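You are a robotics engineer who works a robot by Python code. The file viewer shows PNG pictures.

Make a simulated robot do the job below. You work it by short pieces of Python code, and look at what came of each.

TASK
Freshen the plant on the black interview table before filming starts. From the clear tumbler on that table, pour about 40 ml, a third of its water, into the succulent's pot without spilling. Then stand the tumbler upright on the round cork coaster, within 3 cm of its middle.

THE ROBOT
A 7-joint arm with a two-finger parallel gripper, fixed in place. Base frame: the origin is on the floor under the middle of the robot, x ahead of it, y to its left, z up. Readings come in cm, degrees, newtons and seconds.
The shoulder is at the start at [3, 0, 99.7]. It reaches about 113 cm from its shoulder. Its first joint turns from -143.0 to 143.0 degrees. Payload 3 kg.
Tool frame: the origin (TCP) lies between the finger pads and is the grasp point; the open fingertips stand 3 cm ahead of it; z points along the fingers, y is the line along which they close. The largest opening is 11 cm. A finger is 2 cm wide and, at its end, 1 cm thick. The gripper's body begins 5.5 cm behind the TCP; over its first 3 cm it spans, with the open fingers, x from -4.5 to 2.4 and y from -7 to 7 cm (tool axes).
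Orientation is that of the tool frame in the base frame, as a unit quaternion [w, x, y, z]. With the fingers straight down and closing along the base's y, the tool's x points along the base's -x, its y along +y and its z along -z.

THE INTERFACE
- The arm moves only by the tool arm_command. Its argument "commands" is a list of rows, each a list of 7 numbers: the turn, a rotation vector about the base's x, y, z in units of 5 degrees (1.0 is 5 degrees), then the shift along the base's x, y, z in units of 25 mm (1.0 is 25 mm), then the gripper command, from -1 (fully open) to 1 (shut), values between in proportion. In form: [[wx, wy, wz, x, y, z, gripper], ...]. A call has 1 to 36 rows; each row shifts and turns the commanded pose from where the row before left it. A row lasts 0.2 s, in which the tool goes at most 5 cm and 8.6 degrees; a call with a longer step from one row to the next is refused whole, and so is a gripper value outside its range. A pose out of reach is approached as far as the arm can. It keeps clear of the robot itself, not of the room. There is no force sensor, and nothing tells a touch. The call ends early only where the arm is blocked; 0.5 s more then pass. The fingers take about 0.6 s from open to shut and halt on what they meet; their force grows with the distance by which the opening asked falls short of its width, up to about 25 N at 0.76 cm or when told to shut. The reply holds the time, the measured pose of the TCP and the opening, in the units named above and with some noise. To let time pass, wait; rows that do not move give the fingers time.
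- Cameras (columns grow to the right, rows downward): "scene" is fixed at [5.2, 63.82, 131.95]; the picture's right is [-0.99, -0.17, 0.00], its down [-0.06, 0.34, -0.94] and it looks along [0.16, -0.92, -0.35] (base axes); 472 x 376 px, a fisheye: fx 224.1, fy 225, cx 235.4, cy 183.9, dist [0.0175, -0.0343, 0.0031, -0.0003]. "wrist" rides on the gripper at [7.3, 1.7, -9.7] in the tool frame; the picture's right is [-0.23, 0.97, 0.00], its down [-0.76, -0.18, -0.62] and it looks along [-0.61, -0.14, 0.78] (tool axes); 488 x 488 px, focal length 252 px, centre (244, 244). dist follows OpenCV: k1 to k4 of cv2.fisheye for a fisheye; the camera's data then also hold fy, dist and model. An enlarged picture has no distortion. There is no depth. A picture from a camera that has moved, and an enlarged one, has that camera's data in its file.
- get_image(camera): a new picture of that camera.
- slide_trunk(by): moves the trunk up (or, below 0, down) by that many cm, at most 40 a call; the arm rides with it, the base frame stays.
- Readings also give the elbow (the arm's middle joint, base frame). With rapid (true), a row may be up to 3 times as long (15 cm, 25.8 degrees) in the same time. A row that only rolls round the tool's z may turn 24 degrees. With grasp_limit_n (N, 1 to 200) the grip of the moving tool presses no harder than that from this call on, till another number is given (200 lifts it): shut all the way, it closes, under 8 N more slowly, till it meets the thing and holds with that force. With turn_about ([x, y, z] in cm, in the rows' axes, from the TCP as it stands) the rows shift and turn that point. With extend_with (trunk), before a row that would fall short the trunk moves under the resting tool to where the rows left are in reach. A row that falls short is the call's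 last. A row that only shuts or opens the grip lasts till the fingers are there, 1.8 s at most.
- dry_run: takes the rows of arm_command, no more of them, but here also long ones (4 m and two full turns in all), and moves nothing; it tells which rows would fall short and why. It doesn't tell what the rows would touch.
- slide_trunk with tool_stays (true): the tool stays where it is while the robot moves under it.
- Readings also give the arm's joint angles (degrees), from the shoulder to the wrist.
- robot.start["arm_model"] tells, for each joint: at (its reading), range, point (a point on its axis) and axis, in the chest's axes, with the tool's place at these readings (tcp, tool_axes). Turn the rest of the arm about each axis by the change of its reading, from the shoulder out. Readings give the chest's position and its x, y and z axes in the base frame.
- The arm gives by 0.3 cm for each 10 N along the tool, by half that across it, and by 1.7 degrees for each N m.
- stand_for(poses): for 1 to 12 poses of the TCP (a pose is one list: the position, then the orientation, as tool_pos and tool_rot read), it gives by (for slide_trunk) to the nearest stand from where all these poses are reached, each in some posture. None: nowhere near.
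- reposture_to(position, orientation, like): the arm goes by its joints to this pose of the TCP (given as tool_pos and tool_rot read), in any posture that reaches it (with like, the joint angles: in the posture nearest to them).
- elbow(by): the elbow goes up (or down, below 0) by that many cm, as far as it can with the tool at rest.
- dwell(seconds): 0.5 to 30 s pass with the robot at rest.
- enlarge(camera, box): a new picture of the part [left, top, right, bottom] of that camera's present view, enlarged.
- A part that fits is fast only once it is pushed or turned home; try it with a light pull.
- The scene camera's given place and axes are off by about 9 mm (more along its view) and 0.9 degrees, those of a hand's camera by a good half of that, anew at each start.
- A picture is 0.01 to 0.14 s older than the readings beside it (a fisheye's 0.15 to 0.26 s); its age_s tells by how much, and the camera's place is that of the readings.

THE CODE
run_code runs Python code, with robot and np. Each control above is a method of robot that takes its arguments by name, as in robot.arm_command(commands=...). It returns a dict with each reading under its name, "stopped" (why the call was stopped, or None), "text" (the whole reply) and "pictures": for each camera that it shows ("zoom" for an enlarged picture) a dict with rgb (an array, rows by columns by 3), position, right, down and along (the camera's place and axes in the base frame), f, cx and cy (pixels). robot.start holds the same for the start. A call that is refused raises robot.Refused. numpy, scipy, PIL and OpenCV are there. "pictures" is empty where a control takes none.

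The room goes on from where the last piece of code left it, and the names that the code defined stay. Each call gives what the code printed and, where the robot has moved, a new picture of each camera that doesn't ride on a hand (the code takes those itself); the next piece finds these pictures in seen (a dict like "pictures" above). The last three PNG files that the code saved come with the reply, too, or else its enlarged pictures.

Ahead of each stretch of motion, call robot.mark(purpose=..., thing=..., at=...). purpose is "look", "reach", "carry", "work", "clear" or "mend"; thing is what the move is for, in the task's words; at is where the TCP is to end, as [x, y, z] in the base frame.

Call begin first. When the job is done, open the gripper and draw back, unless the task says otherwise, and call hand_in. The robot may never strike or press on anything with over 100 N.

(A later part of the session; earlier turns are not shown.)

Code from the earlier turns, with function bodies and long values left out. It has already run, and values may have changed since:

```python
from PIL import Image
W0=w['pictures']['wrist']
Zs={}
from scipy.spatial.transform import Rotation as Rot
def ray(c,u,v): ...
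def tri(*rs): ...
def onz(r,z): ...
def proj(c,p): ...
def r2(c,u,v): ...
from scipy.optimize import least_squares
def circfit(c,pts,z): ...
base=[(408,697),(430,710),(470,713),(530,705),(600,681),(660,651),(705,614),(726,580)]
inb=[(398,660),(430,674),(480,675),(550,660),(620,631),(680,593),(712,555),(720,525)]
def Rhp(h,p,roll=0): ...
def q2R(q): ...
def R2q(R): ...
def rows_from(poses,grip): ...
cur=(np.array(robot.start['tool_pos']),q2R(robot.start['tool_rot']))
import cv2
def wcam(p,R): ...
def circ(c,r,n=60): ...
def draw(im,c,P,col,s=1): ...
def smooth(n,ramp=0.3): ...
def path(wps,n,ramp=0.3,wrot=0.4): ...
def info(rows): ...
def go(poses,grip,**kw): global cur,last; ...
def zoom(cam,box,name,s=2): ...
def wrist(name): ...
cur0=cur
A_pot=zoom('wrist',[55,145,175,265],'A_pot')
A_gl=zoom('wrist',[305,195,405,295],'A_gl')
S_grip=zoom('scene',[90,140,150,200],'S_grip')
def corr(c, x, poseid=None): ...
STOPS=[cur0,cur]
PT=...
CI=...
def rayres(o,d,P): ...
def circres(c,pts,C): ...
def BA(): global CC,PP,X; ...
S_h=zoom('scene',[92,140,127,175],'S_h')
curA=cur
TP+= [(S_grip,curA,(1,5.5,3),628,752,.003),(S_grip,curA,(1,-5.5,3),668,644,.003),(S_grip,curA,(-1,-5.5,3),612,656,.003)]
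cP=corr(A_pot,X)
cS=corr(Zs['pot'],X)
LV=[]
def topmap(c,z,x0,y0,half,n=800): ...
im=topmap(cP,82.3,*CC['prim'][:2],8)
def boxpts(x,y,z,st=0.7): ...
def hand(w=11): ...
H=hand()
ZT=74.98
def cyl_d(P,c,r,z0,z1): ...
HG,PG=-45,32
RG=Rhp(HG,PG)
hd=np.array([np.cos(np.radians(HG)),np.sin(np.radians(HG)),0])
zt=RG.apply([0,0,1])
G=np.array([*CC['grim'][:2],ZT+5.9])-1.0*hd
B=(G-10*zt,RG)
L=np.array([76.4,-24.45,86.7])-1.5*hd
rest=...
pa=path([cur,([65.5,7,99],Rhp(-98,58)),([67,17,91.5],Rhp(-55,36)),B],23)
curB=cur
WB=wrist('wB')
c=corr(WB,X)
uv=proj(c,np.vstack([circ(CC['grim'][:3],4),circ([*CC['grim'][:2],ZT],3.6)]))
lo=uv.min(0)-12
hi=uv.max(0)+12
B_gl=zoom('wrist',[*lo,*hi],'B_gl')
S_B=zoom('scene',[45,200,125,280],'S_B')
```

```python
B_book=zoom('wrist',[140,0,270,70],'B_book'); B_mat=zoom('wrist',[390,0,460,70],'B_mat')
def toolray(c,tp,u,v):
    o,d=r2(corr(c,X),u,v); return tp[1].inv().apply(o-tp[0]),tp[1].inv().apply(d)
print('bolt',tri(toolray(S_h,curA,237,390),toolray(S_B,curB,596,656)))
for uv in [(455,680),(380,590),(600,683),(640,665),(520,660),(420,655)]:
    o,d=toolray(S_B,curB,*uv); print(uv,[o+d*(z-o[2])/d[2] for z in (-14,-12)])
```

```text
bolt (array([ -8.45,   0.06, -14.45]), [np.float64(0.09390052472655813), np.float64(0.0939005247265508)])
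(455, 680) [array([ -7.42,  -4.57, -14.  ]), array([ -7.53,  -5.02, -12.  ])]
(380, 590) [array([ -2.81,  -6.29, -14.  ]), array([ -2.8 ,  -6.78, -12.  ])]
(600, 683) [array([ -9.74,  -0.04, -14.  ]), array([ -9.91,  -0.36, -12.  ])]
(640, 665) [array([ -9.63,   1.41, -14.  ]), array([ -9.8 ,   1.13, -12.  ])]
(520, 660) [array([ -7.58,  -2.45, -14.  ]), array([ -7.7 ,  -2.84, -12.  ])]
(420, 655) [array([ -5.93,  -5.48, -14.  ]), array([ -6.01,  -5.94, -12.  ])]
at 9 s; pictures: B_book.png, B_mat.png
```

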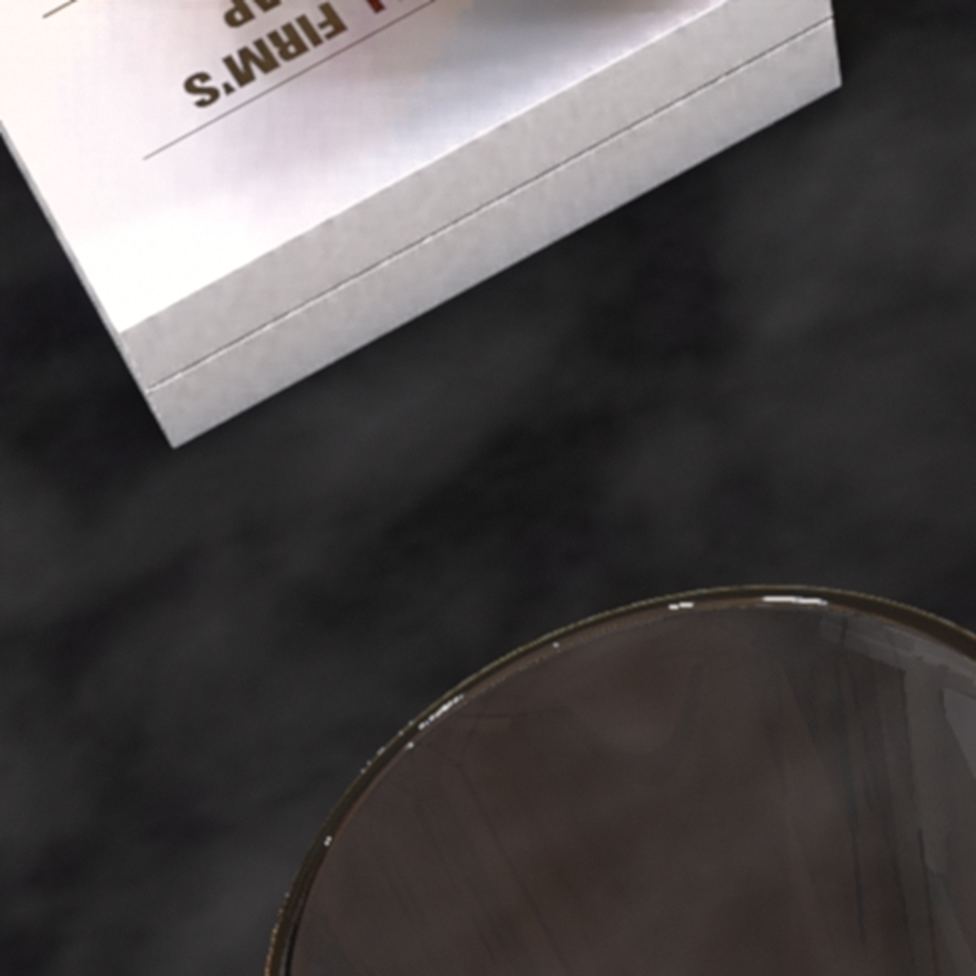

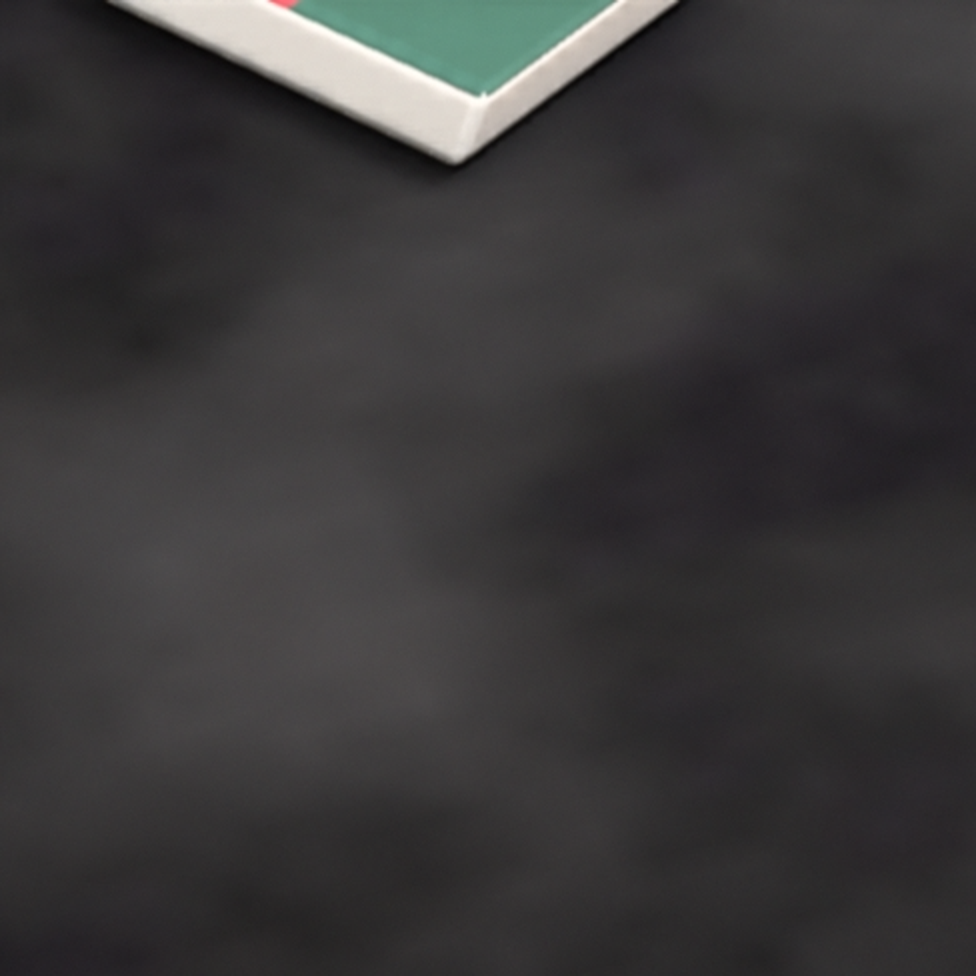

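```python
STOPS.append(curB)
PT['b1'].append((B_book,841,86)); PT['b2'].append((B_book,175,447)); PT['mat2'].append((B_mat,482,97))
PT['b2t']=[(Zs['glass'],169,240),(B_book,120,333)]
CI['grim'].append((B_gl,[(550,57),(440,72),(330,119),(230,201),(168,300),(151,390),(170,480),(230,556),(330,610),(440,620),(560,594),(680,532),(770,440),(811,330),(808,230),(770,145),(700,90),(630,64)]))
CI['gwat'].append((B_gl,[(318,570),(335,510),(390,437),(470,383),(570,360),(660,373),(740,423),(790,625),(740,688),(660,742),(560,778),(480,780),(400,755)]))
CI['ginb']=[(Zs['glass'],inb),(A_gl,[(460,234),(400,230),(330,243),(260,279),(205,335),(172,400)]),(B_gl,[(450,841),(500,862),(570,873),(650,861),(720,821),(775,757)])]
CI['gbase']=[(Zs['glass'],base),(A_gl,[(450,210),(390,202),(320,213),(250,248),(190,308),(158,380)]),(B_gl,[(480,874),(530,892),(590,898),(660,884),(730,844),(780,780)])]
BA()
im=cv2.resize(B_gl['rgb'],(976,976),interpolation=cv2.INTER_CUBIC); c=corr(B_gl,X)
for k in ('grim','gwat','ginb','gbase'): draw(im,c,circ(CC[k][:3],CC[k][3]),(0,255,0),2)
Image.fromarray(im).save('fit.png')
print('inner rim',circfit(c,[(550,74),(440,89),(335,134),(240,215),(184,310),(172,390),(190,470),(240,537),(335,585),(440,596),(555,571),(665,512),(750,428),(788,330),(785,235),(755,160),(690,106)],CC['grim'][2]))
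```

```text
rms 0.4098332493329088 max 3.1611081713555267 X [-0.33 -0.5  -0.34  0.17  0.    0.4  -0.2   0.15 -0.42  0.05  0.09  0.28
  0.02  0.01  0.02  0.    0.02 -0.01 -0.    0.03  0.02 -0.02 -0.01  0.03
  0.04  0.01  0.01  0.01  0.   -0.03]
mat1 [ 70.72 -27.58  75.69] [0.2  0.15 0.24]
mat2 [ 73.33 -18.23  75.73] [0.19 0.12 0.23]
mat3 [ 82.67 -20.83  75.73] [0.28 0.16 0.33]
d1 [49.97 -3.02 77.95] [0.12 0.1  0.23]
d2 [49.12 -8.07 77.98] [0.14 0.13 0.24]
d3 [46.23 -7.6  77.94] [0.13 0.14 0.24]
d4 [47.06 -2.56 77.97] [0.13 0.13 0.24]
pen [54.52 14.73 75.64] [0.13 0.11 0.25]
b1 [ 92.97 -11.63  75.19] [0.28 0.13 0.24]
b1t [ 92.89 -11.63  77.4 ] [0.33 0.13 0.3 ]
b2 [99.07  0.67 75.22] [0.31 0.11 0.25]
b2t [99.07  0.66 77.21] [1.43 0.79 0.88]
coaster [ 56.17 -25.19  75.7    5.01] [0.15 0.13 0.23 0.03]
grim [76.17 10.43 84.32  4.01] [0.18 0.08 0.2  0.03]
gwat [76.16 10.42 79.64  3.6 ] [0.18 0.07 0.22 0.03]
prim [ 76.34 -24.29  82.37   5.02] [0.22 0.16 0.24 0.04]
ginb [76.15 10.45 76.46  3.55] [0.18 0.08 0.25 0.07]
gbase [76.15 10.45 75.3   3.49] [0.18 0.08 0.25 0.07]
inner rim (array([76.18, 10.41,  3.74]), np.float64(0.050755512929876456))
at 9 s; pictures: fit.png
```

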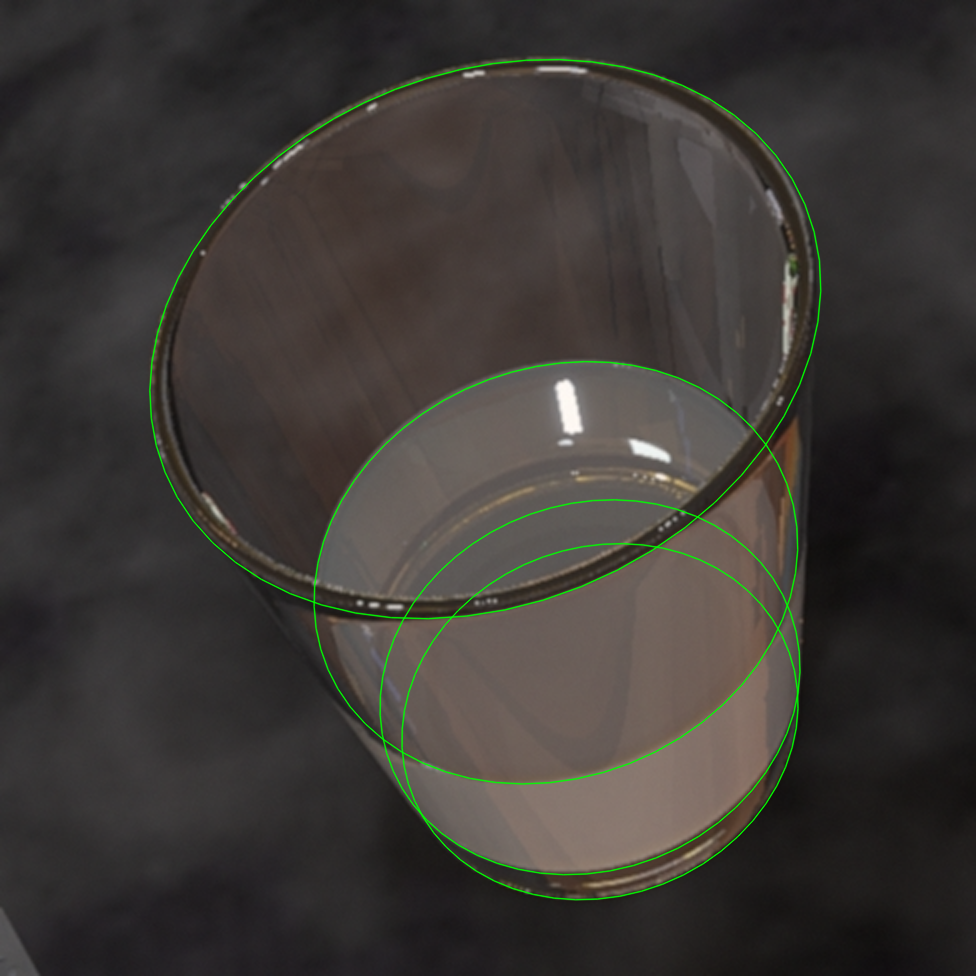

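```python
ZT=75.2
def vol(tilt,rb=3.42,rt=3.77,Hh=7.95,level=None):
    # water below the plane through the lip (or crossing the axis at 'level')
    z=(np.arange(800)+.5)/800*Hh; r=rb+(rt-rb)*z/Hh; t=np.tan(np.radians(max(tilt,1e-4)))
    zc=Hh-rt*t if level is None else level
    a=np.clip((z-zc)/t/r,-1,1); return (r*r*(np.arccos(a)-a*np.sqrt(1-a*a))).sum()*Hh/800
print('V0',vol(0,level=3.2)); print([(t,round(vol(t),1)) for t in range(48,76,2)])
GC=np.array([76.16,10.43,ZT])
G=GC+[0,0,5.9]-1.0*hd
robot.mark(purpose='reach',thing='clear tumbler',at=[float(v) for v in G])
go(path([cur,(G,RG)],9,ramp=.4),-1)
WC=wrist('wC')
im=cv2.resize(WC['rgb'],(976,976),interpolation=cv2.INTER_CUBIC); c=corr(WC,X[:12])
for k in ('grim','gwat'): draw(im,c,circ(CC[k][:3],CC[k][3]),(0,255,0),2)
Image.fromarray(im).save('wC.png')
```

```text
V0 122.4902629701706
[(48, np.float64(149.0)), (50, np.float64(137.6)), (52, np.float64(126.2)), (54, np.float64(115.0)), (56, np.float64(104.3)), (58, np.float64(94.0)), (60, np.float64(84.1)), (62, np.float64(74.7)), (64, np.float64(65.8)), (66, np.float64(57.4)), (68, np.float64(49.4)), (70, np.float64(41.9)), (72, np.float64(34.9)), (74, np.float64(28.3))]
9 rows max turn 0.08742573757671138 max shift 1.8509347244926375
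time: 11.4
tool_pos: [75.63, 11.08, 81.15]
tool_rot: [0.185, 0.807, -0.333, 0.451]
width: 10.97
joint angles: [7.7, 29.2, -24.9, 11.6, -66.8, 21.7, -51.2]
elbow: [46.86, 17.85, 111.39]
joints allow a turn about the tool's z of: [230.0, -130.0]
trunk travel left (down, up): [-37.5, 11.5]
chest position: [0.2, 0.03, 108.28]
chest axes: [[1.0, 0.0, -0.0007], [0.0, 1.0, 0.0], [0.0007, 0.0, 1.0]]
err [ 0.18 -0.06  0.05] [-0.18 -0.32  0.21]
at 11 s; pictures: scene, wC.png
```

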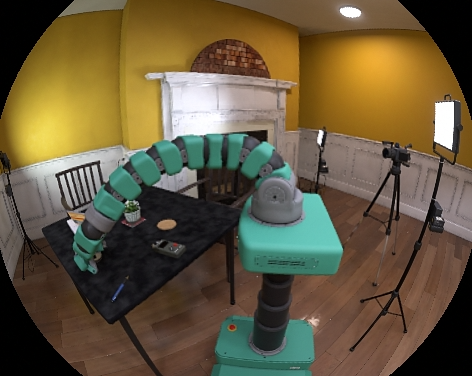

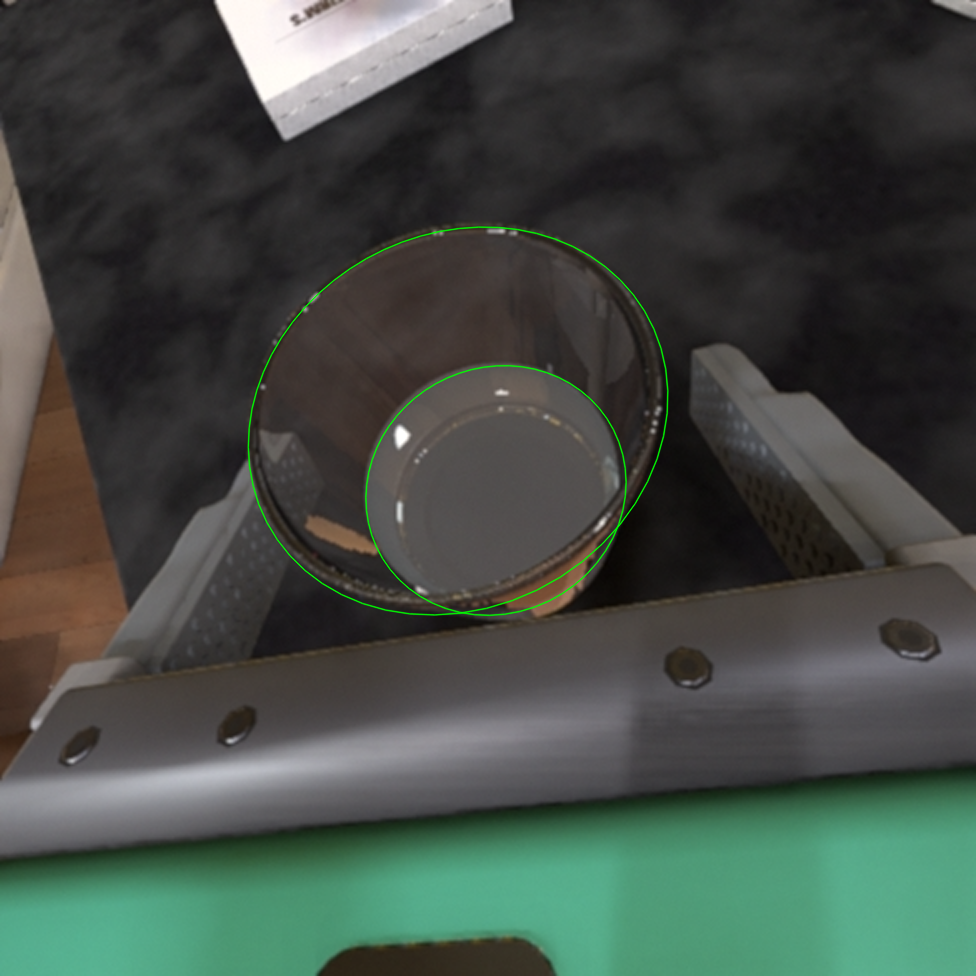

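```python
curC=cur
BOX=[110,95,350,335]
C_gl=zoom('wrist',BOX,'C_gl')
r=robot.arm_command(commands=[[0,0,0,0,0,0,1]],grasp_limit_n=25); print(r['text']); last=r
cur=(np.array(r['tool_pos']),q2R(r['tool_rot'])); curD=cur
D_gl=zoom('wrist',BOX,'D_gl')
```

```text
time: 12.4
tool_pos: [75.59, 11.09, 81.16]
tool_rot: [0.187, 0.808, -0.331, 0.451]
width: 7.67
joint angles: [7.6, 29.2, -24.9, 11.6, -66.7, 21.6, -51.3]
elbow: [46.62, 17.64, 111.66]
joints allow a turn about the tool's z of: [230.0, -130.0]
trunk travel left (down, up): [-37.5, 11.5]
chest position: [0.22, 0.04, 108.28]
chest axes: [[1.0, 0.0, -0.0008], [0.0, 1.0, -0.0001], [0.0008, 0.0001, 1.0]]
at 12 s; pictures: scene, C_gl.png, D_gl.png
```

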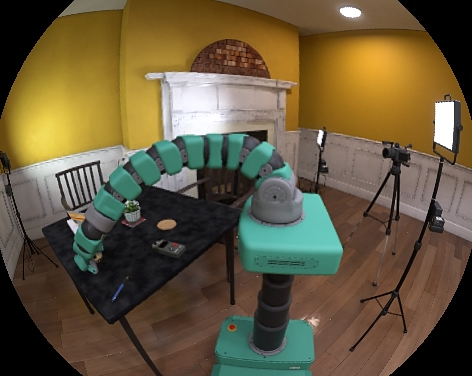

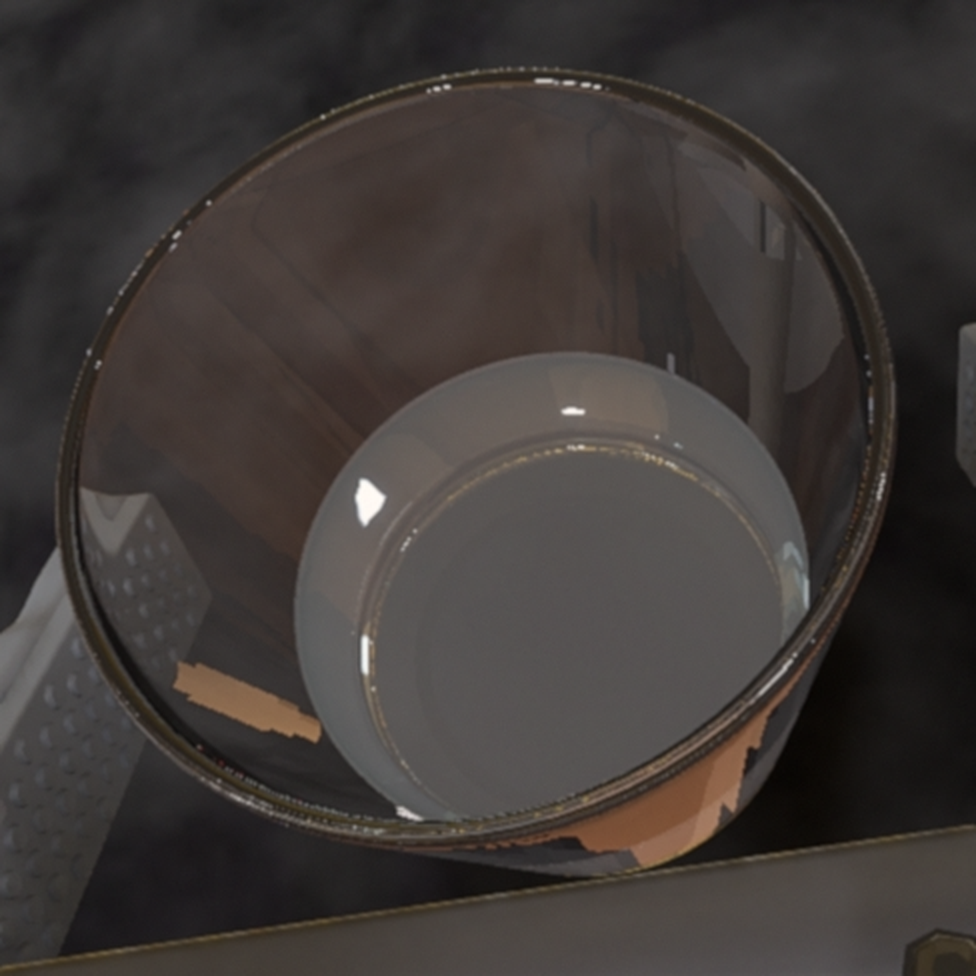

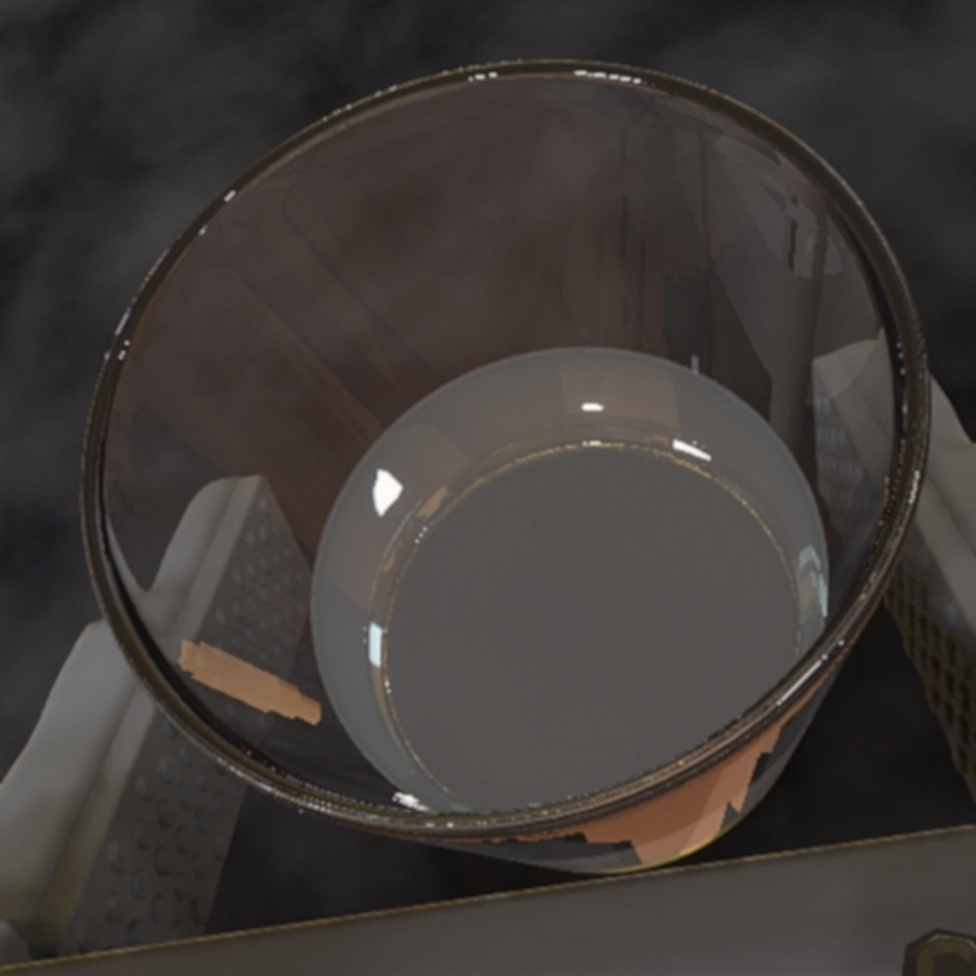

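```python
STOPS.append(curC)
rimC=[(530,67),(420,79),(300,127),(190,209),(110,308),(62,430),(57,530),(85,645),(150,742),(250,812),(410,846),(540,831),(660,788),(770,712),(850,600),(893,470),(892,370),(860,260),(790,166),(700,105),(610,74)]
watC=[(570,352),(480,366),(390,416),(325,495),(296,600),(310,695),(360,778),(660,366),(740,416),(795,505),(808,570)]
CI['grim'].append((C_gl,rimC)); CI['gwat'].append((C_gl,watC))
TP+=[(W0,cur0,(1,5.49,3),692,352,.012),(W0,cur0,(-1,5.49,3),691,412,.012),(W0,cur0,(1,-5.49,3),290,436,.012),(W0,cur0,(-1,-5.49,3),318,487,.012)]
BA()
rimD=[(570,60),(460,69),(340,111),(230,188),(145,282),(90,400),(80,500),(100,610),(160,712),(260,790),(430,839),(560,829),(690,785),(800,710),(880,603),(925,480),(928,380),(900,265),(830,165),(740,100),(650,68)]
watD=[(590,347),(500,360),(410,408),(342,488),(312,590),(322,680),(370,768),(680,360),(760,412),(815,500),(828,570)]
def toolcam(c):
    o=corr(c,X[:12]); p,R=c['tool']; o=dict(o); o['position']=R.inv().apply(o['position']-p)
    for k in('right','down','along'): o[k]=R.inv().apply(o[k])
    return o
def fitrim(c,pts,r=None):
    r=r or CC['grim'][3]; t=toolcam(c); D=np.array([r2(t,*q)[1] for q in pts]); o=t['position']
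    def f(v):
        n=Rot.from_rotvec([v[3],v[4],0]).apply(np.array([np.cos(np.radians(32)),0,-np.sin(np.radians(32))])) if False else np.array([np.cos(v[3])*np.cos(v[4]),np.sin(v[4]),-np.sin(v[3])*np.cos(v[4])])
        P=o+D*(((v[:3]-o)@n)/(D@n))[:,None]; return np.linalg.norm(P-v[:3],axis=1)-r
    s=least_squares(f,[3.2,0,-1,.56,0]); print('rim centre',s.x[:3],'pitch,side',np.degrees(s.x[3:]),'res',np.abs(s.fun).max()); return s.x
fitrim(C_gl,rimC); fitrim(D_gl,rimD)
print('expected',curC[1].inv().apply(CC['grim'][:3]-curC[0]),curC[1].inv().apply([0,0,1]), np.degrees(np.arcsin(curD[1].inv().apply([0,0,1]))))
c=corr(D_gl,X[:12]); print(circfit(c,rimD,CC['grim'][2]),circfit(c,watD,CC['gwat'][2]))
```

```text
rms 0.5380979123394762 max 4.188304520249683 X [-0.33 -0.49 -0.23 -0.04  0.16  0.45 -0.07  0.03 -0.48 -0.   -0.03  0.41
  0.01  0.04  0.01 -0.    0.02 -0.03 -0.01  0.03 -0.   -0.   -0.02  0.03
  0.03 -0.03  0.03  0.05 -0.01 -0.03  0.02  0.09 -0.   -0.05  0.02  0.01]
mat1 [ 71.   -27.75  75.45] [0.15 0.11 0.2 ]
mat2 [ 73.63 -18.37  75.44] [0.13 0.09 0.17]
mat3 [ 83.05 -20.99  75.43] [0.22 0.13 0.29]
d1 [50.14 -3.12 77.66] [0.09 0.08 0.18]
d2 [49.28 -8.21 77.72] [0.12 0.11 0.19]
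d3 [46.38 -7.74 77.67] [0.11 0.12 0.19]
d4 [47.21 -2.69 77.69] [0.11 0.12 0.19]
pen [54.69 14.69 75.33] [0.11 0.11 0.19]
b1 [ 93.42 -11.72  74.85] [0.19 0.1  0.18]
b1t [ 93.33 -11.72  77.1 ] [0.26 0.1  0.26]
b2 [99.55  0.66 74.89] [0.21 0.1  0.18]
b2t [99.33  0.77 77.01] [1.4  0.77 0.86]
coaster [ 56.39 -25.36  75.45   5.02] [0.11 0.09 0.17 0.03]
grim [76.42 10.44 84.09  4.04] [0.11 0.06 0.14 0.02]
gwat [76.48 10.42 79.3   3.61] [0.11 0.06 0.15 0.02]
prim [ 76.65 -24.47  82.12   5.05] [0.16 0.12 0.21 0.04]
ginb [76.42 10.46 76.18  3.58] [0.12 0.07 0.2  0.06]
gbase [76.42 10.47 75.02  3.52] [0.12 0.07 0.2  0.07]
rim centre [ 3.03 -0.13 -0.62] pitch,side [32.6   0.26] res 0.04419906375826432
rim centre [ 3.01  0.17 -0.56] pitch,side [32.16  0.67] res 0.04520993640388271
expected [ 3.04 -0.11 -0.68] [ 0.85 -0.   -0.52] [ 58.42   0.21 -31.58]
(array([76.24, 10.22,  4.02]), np.float64(0.05516350721877128)) (array([76.34, 10.2 ,  3.59]), np.float64(0.04479577693608583))
at 12 s; pictures: none, as the robot has not moved
```

```python
ZT=75.0
cP=corr(A_pot,X); cS=corr(Zs['pot'],X); POT=np.array([76.55,-24.4,82.2])
LV=[]
for a,b in [((643,353),(508,368)),((610,545),(415,360)),((620,450),(460,338)),((660,550),(403,335)),((770,573),(357,431)),((350,535),(476,235)),((430,525),(476,253)),((234,445),(535,240)),((502,231),(593,368)),((460,320),(560,338)),((222,253),(623,272)),((298,246),(612,268)),((277,570),(478,250)),((740,357),(488,425)),((533,320),(545,366)),((525,600),(403,292))]:
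    p,e=tri(r2(cP,*a),r2(cS,*b)); LV.append(p); print(a,b,p-CC['prim'][:3],round(e[0],2))
LV=np.array(LV)-CC['prim'][:3]+POT
OBS=np.vstack([LV,circ(POT,5.05),circ(POT-[0,0,3],4.5),circ(POT-[0,0,6],3.5)])
a0=np.radians(31.7); UP=np.array([np.cos(a0),0,-np.sin(a0)]); FW=np.array([np.sin(a0),0,np.cos(a0)]); RC=np.array([3.02,.05,-.6]); LIP=RC+3.85*FW
tt=np.linspace(0,2*np.pi,60)
GL=np.vstack([RC-h*UP+(4.02-h*.052)*(np.outer(np.cos(tt),FW)+np.outer(np.sin(tt),[0,1,0])) for h in np.linspace(0,9.1,25)])
def lippose(L,tilt,h=-45):
    R=Rhp(h,31.7+tilt); return np.array(L)-R.apply(LIP),R
from scipy.spatial import cKDTree
KD=cKDTree(OBS); H2=hand(7.7)
def clear(pa):
    for p,R in pa:
        g=p+R.apply(GL); hh=p+R.apply(H2)
        print(p,'lip',p+R.apply(LIP),'tilt %.1f'%np.degrees(np.arccos(R.apply(UP)[2])),'plant %.2f %.2f'%(KD.query(g)[0].min(),KD.query(hh)[0].min()),'table %.2f'%(g[:,2].min()-ZT))
LP=POT-1.5*hd+[0,0,4.5]
from scipy.interpolate import PchipInterpolator
def lippath(wps,n,ramp=.25,wrot=.3):
    W=np.array(wps,float); d=np.hypot(np.linalg.norm(np.diff(W[:,:3],axis=0),axis=1),wrot*np.linalg.norm(np.diff(W[:,3:],axis=0),axis=1))
    u=np.r_[0,np.cumsum(d)];u/=u[-1]
    V=PchipInterpolator(u,W)(np.clip(smooth(n,ramp),0,1))
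    return [lippose(v[:3],v[3],v[4]) for v in V]
def state():
    L=cur[0]+cur[1].apply(LIP); u=cur[1].apply(UP); y=cur[1].apply([0,1,0])
    h=np.degrees(np.arctan2(y[1],y[0]))+90; hv=np.array([np.cos(np.radians(h)),np.sin(np.radians(h)),0])
    return [*L,np.degrees(np.arctan2(u@hv,u[2])),h]
s=state(); print(np.array(s))
wp=[s,[s[0]-.2,s[1]-.5,s[2]+3.5,0,-45],[77,-2,91.5,0,-45],[73.5,-14,91.5,8,-45],[74,-20.5,89.5,26,-45],[*LP,42,-45]]
pa=lippath(wp,27); pa[0]=cur
clear(pa); info(rows_from(pa,1))
pb=[lippose(LP,t) for t in (50,55,60,66)]; clear(pb)
print(robot.dry_run(commands=rows_from(pa+pb,1))['text'])
```

```text
(643, 353) (508, 368) [-2.33  2.18  1.76] 0.04
(610, 545) (415, 360) [1.25 1.73 1.53] 0.01
(620, 450) (460, 338) [-1.06  2.29  2.73] 0.1
(660, 550) (403, 335) [0.23 3.11 3.13] 0.07
(770, 573) (357, 431) [1.84 3.94 0.18] 0.03
(350, 535) (476, 235) [ 0.33 -0.82  4.66] 0.0
(430, 525) (476, 253) [-0.25  0.24  4.59] 0.12
(234, 445) (535, 240) [ 0.06 -3.07  3.49] 0.01
(502, 231) (593, 368) [-3.11 -0.53  0.47] 0.02
(460, 320) (560, 338) [-1.88 -0.81  1.27] 0.03
(222, 253) (623, 272) [-2.32 -3.81  2.19] 0.03
(298, 246) (612, 268) [-3.2  -2.19  3.15] 0.05
(277, 570) (478, 250) [ 2.12 -2.77  3.14] 0.16
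(740, 357) (488, 425) [-2.03  3.17  0.3 ] 0.02
(533, 320) (545, 366) [-1.92  0.09  0.75] 0.01
(525, 600) (403, 292) [1.44 1.3  3.62] 0.08
[ 79.06   7.6   84.06  -0.12 -44.67]
[75.59 11.09 81.16] lip [79.06  7.6  84.06] tilt 0.2 plant 25.71 24.84 table -0.07
[75.59 11.1  81.33] lip [79.06  7.6  84.23] tilt 0.1 plant 25.71 24.84 table 0.11
[75.58 11.08 81.86] lip [79.04  7.58 84.75] tilt 0.1 plant 25.73 24.80 table 0.64
[75.55 11.02 82.72] lip [79.01  7.51 85.61] tilt 0.1 plant 25.70 24.72 table 1.50
[75.49 10.85 83.81] lip [78.94  7.33 86.69] tilt 0.0 plant 25.59 24.58 table 2.59
code20:18: RuntimeWarning: invalid value encountered in arccos
  print(p,'lip',p+R.apply(LIP),'tilt %.1f'%np.degrees(np.arccos(R.apply(UP)[2])),'plant %.2f %.2f'%(KD.query(g)[0].min(),KD.query(hh)[0].min()),'table %.2f'%(g[:,2].min()-ZT))
[75.39 10.56 84.82] lip [78.84  7.04 87.71] tilt nan plant 25.35 24.35 table 3.61
[75.2   9.76 85.8 ] lip [78.65  6.24 88.69] tilt nan plant 24.60 23.67 table 4.59
[74.88  8.14 86.86] lip [78.33  4.62 89.74] tilt nan plant 23.05 22.27 table 5.64
[74.48  5.99 87.76] lip [77.92  2.47 90.65] tilt nan plant 20.97 20.42 table 6.55
[74.02  3.69 88.38] lip [77.47  0.17 91.26] tilt nan plant 18.74 18.46 table 7.16
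[73.57  1.58 88.62] lip [77.01 -1.94 91.5 ] tilt nan plant 16.69 16.66 table 7.40
[73.   -0.34 88.64] lip [76.46 -3.87 91.5 ] tilt 0.3 plant 14.85 15.04 table 7.40
[72.27 -2.3  88.7 ] lip [75.76 -5.86 91.5 ] tilt 1.0 plant 13.08 13.54 table 7.41
[71.48 -4.27 88.81] lip [75.   -7.87 91.5 ] tilt 2.2 plant 11.40 12.19 table 7.42
[70.73 -6.21 88.94] lip [74.31 -9.85 91.5 ] tilt 3.7 plant 9.87 11.04 table 7.44
[70.15 -8.07 89.1 ] lip [ 73.78 -11.77  91.5 ] tilt 5.5 plant 8.46 10.08 table 7.47
[69.83 -9.82 89.28] lip [ 73.51 -13.58  91.5 ] tilt 7.5 plant 7.19 9.25 table 7.52
[ 69.77 -11.46  89.42] lip [ 73.52 -15.28  91.4 ] tilt 10.0 plant 6.00 8.44 table 7.49
[ 69.77 -13.05  89.41] lip [ 73.6  -16.96  91.02] tilt 13.9 plant 4.97 7.61 table 7.27
[ 69.82 -14.54  89.3 ] lip [ 73.74 -18.53  90.46] tilt 18.7 plant 4.08 6.83 table 6.94
[ 69.93 -15.87  89.15] lip [ 73.91 -19.91  89.82] tilt 23.6 plant 3.30 6.15 table 6.60
[ 70.12 -16.94  88.97] lip [ 74.12 -21.01  89.18] tilt 28.2 plant 2.68 5.57 table 6.31
[ 70.44 -17.77  88.72] lip [ 74.44 -21.84  88.53] tilt 32.2 plant 2.07 4.99 table 5.99
[ 70.79 -18.39  88.44] lip [ 74.78 -22.45  87.92] tilt 35.7 plant 1.52 4.44 table 5.70
[ 71.12 -18.84  88.2 ] lip [ 75.08 -22.87  87.4 ] tilt 38.4 plant 1.08 4.00 table 5.46
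[ 71.36 -19.13  88.01] lip [ 75.3  -23.14  87.02] tilt 40.4 plant 0.76 3.66 table 5.28
[ 71.52 -19.3   87.89] lip [ 75.44 -23.29  86.78] tilt 41.6 plant 0.57 3.45 table 5.18
[ 71.57 -19.35  87.85] lip [ 75.49 -23.34  86.7 ] tilt 42.0 plant 0.50 3.39 table 5.14
27 rows max turn 4.975874561349606 max shift 2.422923115484943
[ 71.72 -19.5   88.62] lip [ 75.49 -23.34  86.7 ] tilt 50.0 plant 0.82 3.78 table 6.08
[ 71.86 -19.64  89.08] lip [ 75.49 -23.34  86.7 ] tilt 55.0 plant 0.98 3.89 table 6.73
[ 72.02 -19.8   89.52] lip [ 75.49 -23.34  86.7 ] tilt 60.0 plant 1.09 4.01 table 7.41
[ 72.24 -20.02  90.03] lip [ 75.49 -23.34  86.7 ] tilt 66.0 plant 1.11 4.16 table 8.28
every row is in reach
at 12 s; pictures: scene
```

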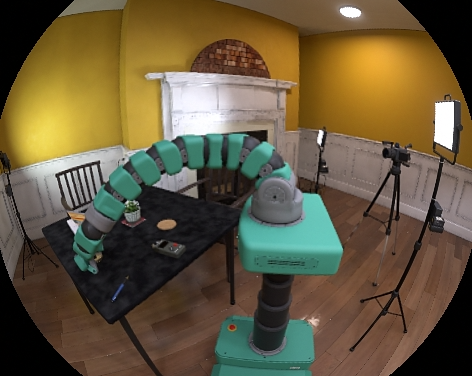

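```python
LP=POT-1.6*hd+[0,0,5.8]
wp=[s,[s[0]-.2,s[1]-.5,s[2]+3.5,0,-45],[77,-2,91.8,0,-45],[73.7,-14,92.2,8,-45],[74.1,-20.5,90.4,26,-45],[*LP,42,-45]]
pa=lippath(wp,28); pa[0]=cur; clear(pa[-5:])
robot.mark(purpose='carry',thing="clear tumbler to the succulent's pot",at=[float(v) for v in pa[-1][0]])
go(pa,1); curE=cur; print(np.array(state()))
WE=wrist('wE'); E_gl=zoom('wrist',BOX,'E_gl'); S_E=zoom('scene',[100,170,160,230],'S_E')
```

```text
[ 70.82 -18.38  89.55] lip [ 74.81 -22.43  89.  ] tilt 35.9 plant 2.21 4.89 table 6.80
[ 71.11 -18.79  89.38] lip [ 75.07 -22.83  88.57] tilt 38.5 plant 1.89 4.43 table 6.64
[ 71.32 -19.07  89.26] lip [ 75.26 -23.08  88.26] tilt 40.4 plant 1.67 4.12 table 6.53
[ 71.46 -19.23  89.18] lip [ 75.38 -23.22  88.06] tilt 41.6 plant 1.54 3.95 table 6.46
[ 71.5  -19.28  89.15] lip [ 75.42 -23.27  88.  ] tilt 42.0 plant 1.49 3.89 table 6.44
28 rows max turn 4.810960275104619 max shift 2.327435887501622
time: 18.3
tool_pos: [71.42, -19.32, 89.12]
tool_rot: [0.054, 0.914, -0.381, 0.132]
width: 7.67
joint angles: [-8.3, 21.3, 16.9, 14.3, -29.8, 14.3, -139.5]
elbow: [48.85, -9.82, 127.02]
joints allow a turn about the tool's z of: [330.0, -30.0]
trunk travel left (down, up): [-37.5, 11.5]
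chest position: [0.11, -0.01, 108.47]
chest axes: [[1.0, 0.0, -0.0008], [0.0, 1.0, -0.0001], [0.0008, 0.0001, 1.0]]
err [-0.08 -0.04 -0.03] [ 0.01 -0.14 -0.24]
[ 75.32 -23.33  87.98  41.91 -45.24]
at 19 s; pictures: scene, wE.png, E_gl.png, S_E.png
```

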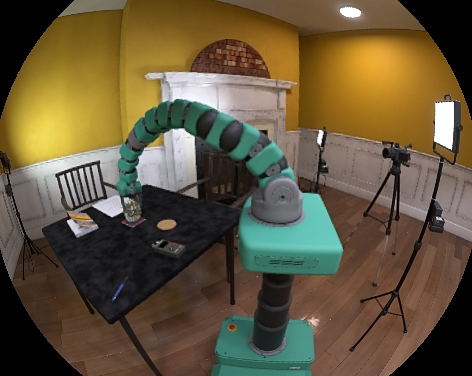

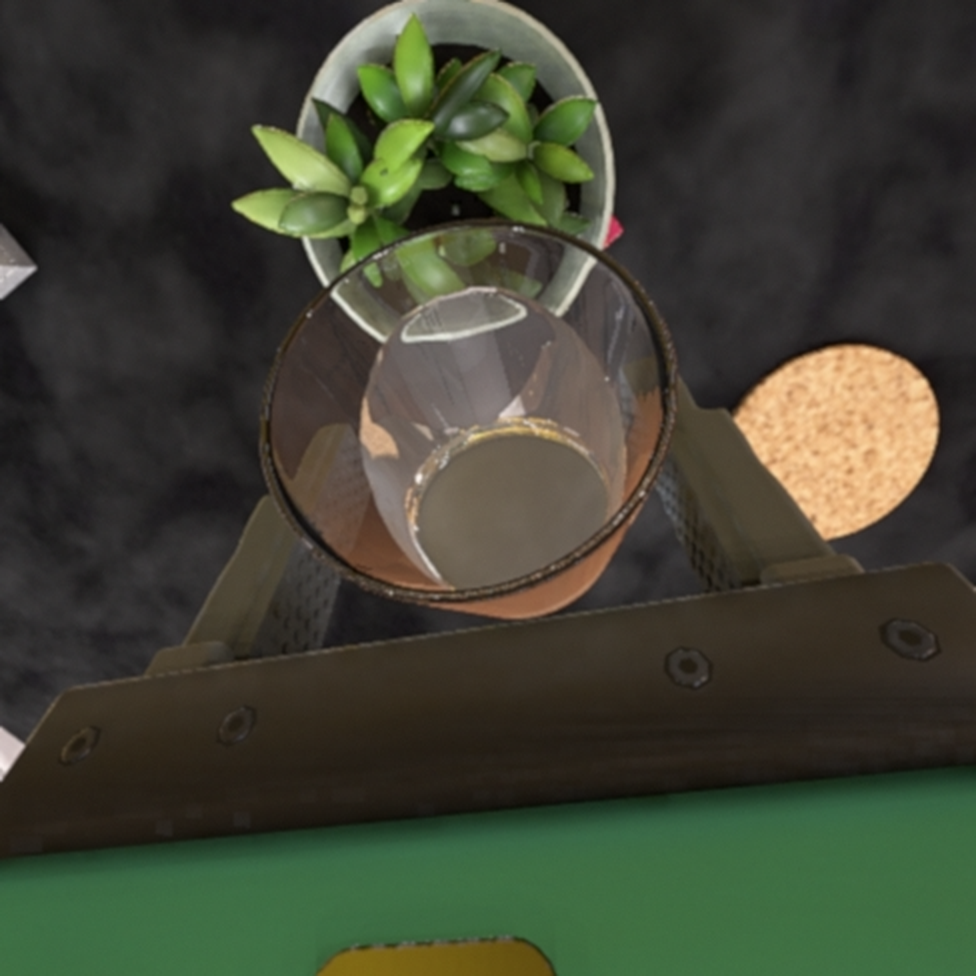

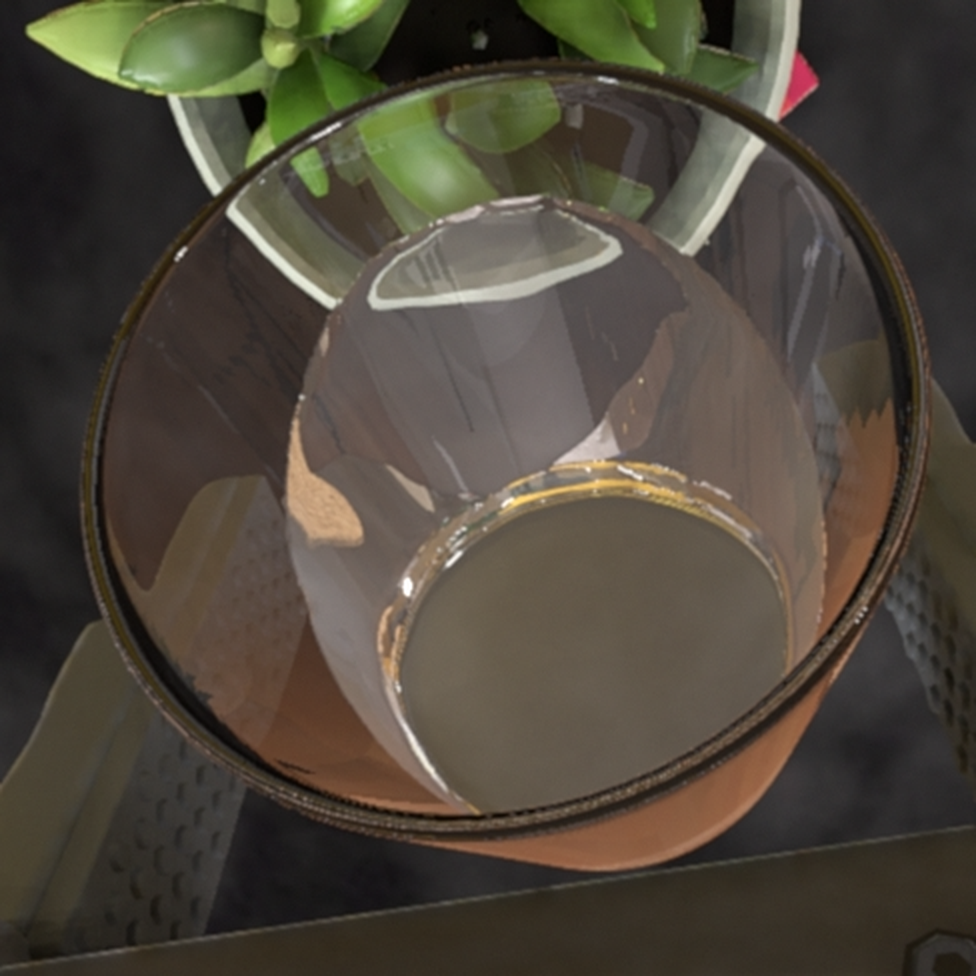

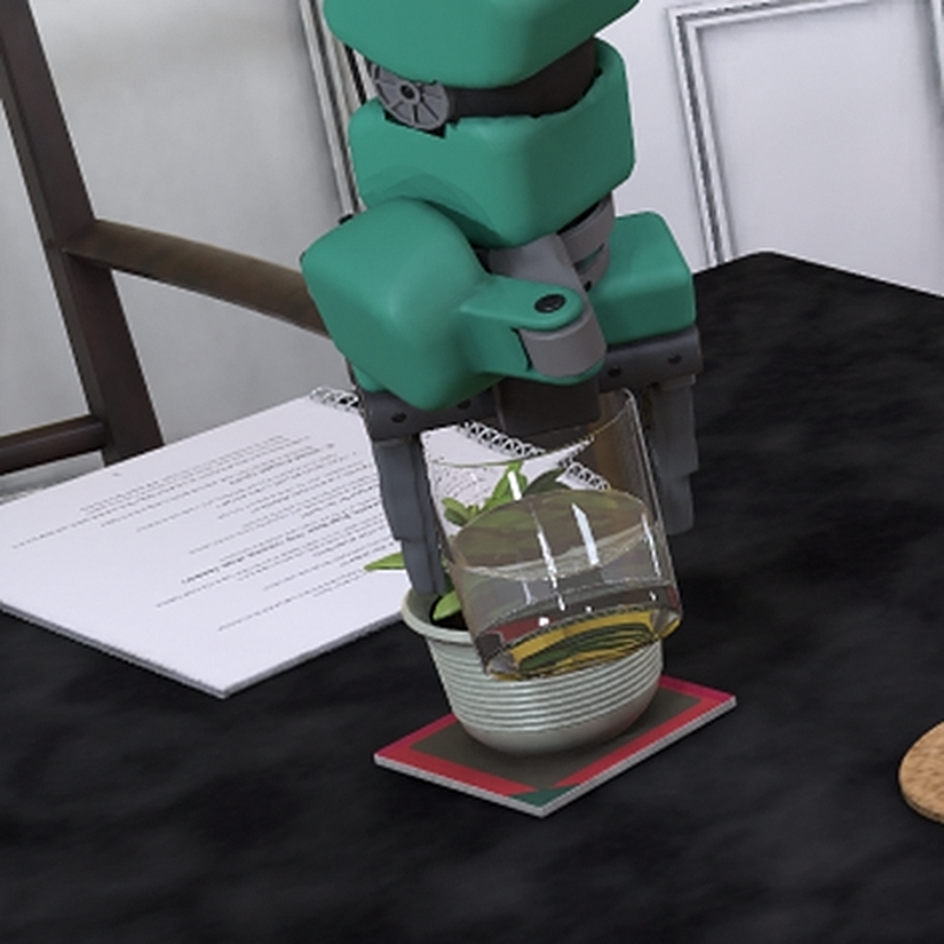

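```python
c=corr(WE,X[:12])
print('pot',circfit(c,[(297,130),(315,80),(360,24),(410,0),(500,2),(560,45),(600,105),(615,180),(607,235),(303,245),(320,282)],82.15))
print('coaster',circfit(c,[(737,405),(780,365),(850,344),(905,358),(938,410),(928,465),(890,515),(840,538)],75.45))
def wlevel(c,pts,rb=3.42,rt=3.77,Hh=7.95):
    # rays against the inner cone; heights of the hits relative to the inner lip
    p,R=c['tool']; t=toolcam(c); o=t['position']; out=[]
    for q in pts:
        d=r2(t,*q)[1]; s=np.linspace(3,25,4400); P=o+np.outer(s,d); h=(RC-P)@UP; rad=np.linalg.norm(P-RC+np.outer(h,UP),axis=1)
        ins=(h>0)&(h<Hh)&(rad<rt-(rt-rb)*h/Hh); i=np.where(ins)[0]
        if len(i)==0: out.append(np.nan); continue
        out.append(R.apply(P[i[-1]]-(RC+rt*FW))[2])
    return np.array(out)
def vol_at(tilt,dz): return vol(tilt,level=7.95-3.77*np.tan(np.radians(tilt))+dz/np.cos(np.radians(tilt)))
RC=np.array([3.01,.17,-.56])
pts=[(530,196),(460,208),(390,245),(335,310),(297,410),(287,520),(305,610),(350,700),(420,775),(600,208),(680,255),(750,335),(805,440),(824,530)]
dz=wlevel(E_gl,pts); print(dz,[round(vol_at(41.91,d)) for d in dz])
```

```text
pot (array([ 76.52, -24.22,   5.03]), np.float64(0.03534120960169762))
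coaster (array([ 56.5 , -25.07,   5.14]), np.float64(0.10161664280018101))
[-1.04 -1.   -0.91 -0.83 -0.74 -0.54 -0.42 -0.45 -0.95 -1.09 -1.22 -1.43
 -1.59 -1.92] [124, 126, 131, 135, 140, 151, 157, 155, 129, 121, 114, 103, 95, 79]
at 19 s; pictures: none, as the robot has not moved
```

```python
POT=np.array([76.53,-24.3,82.2]); LIP=RC+3.85*FW
s=state(); L1=POT-1.5*hd+[0,0,5.2]
tl=[43.2,45.5,48,50,51.3]+list(np.linspace(52.1,59.2,13))+[59.5]+[59.5]*5
pa=[cur]+[lippose(np.array(s[:3])+(L1-s[:3])*min(1,(t-s[3])/(52-s[3])),t) for t in tl]
robot.mark(purpose='work',thing="pour water from the tumbler into the succulent's pot",at=[float(v) for v in pa[-1][0]])
go(pa,1); curF=cur; print(np.array(state()))
WF=wrist('wF'); F_gl=zoom('wrist',BOX,'F_gl'); S_F=zoom('scene',[110,185,155,230],'S_F')
```

```text
24 rows max turn 2.4999999999999973 max shift 0.15166110375363018
time: 23.9
tool_pos: [72.02, -19.62, 90.15]
tool_rot: [-0.005, 0.924, -0.382, -0.01]
width: 7.67
joint angles: [-5.0, 26.1, 14.7, 5.4, -5.3, 26.6, -157.9]
elbow: [51.94, -11.53, 123.42]
joints allow a turn about the tool's z of: [330.0, -20.0]
trunk travel left (down, up): [-37.9, 11.1]
chest position: [0.13, -0.03, 108.47]
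chest axes: [[1.0, 0.0, -0.001], [0.0, 1.0, 0.0001], [0.001, -0.0001, 1.0]]
err [-0.05 -0.02 -0.07] [ 0.12 -0.01  0.08]
[ 75.42 -23.25  87.32  59.58 -44.92]
at 25 s; pictures: scene, wF.png, F_gl.png, S_F.png
```

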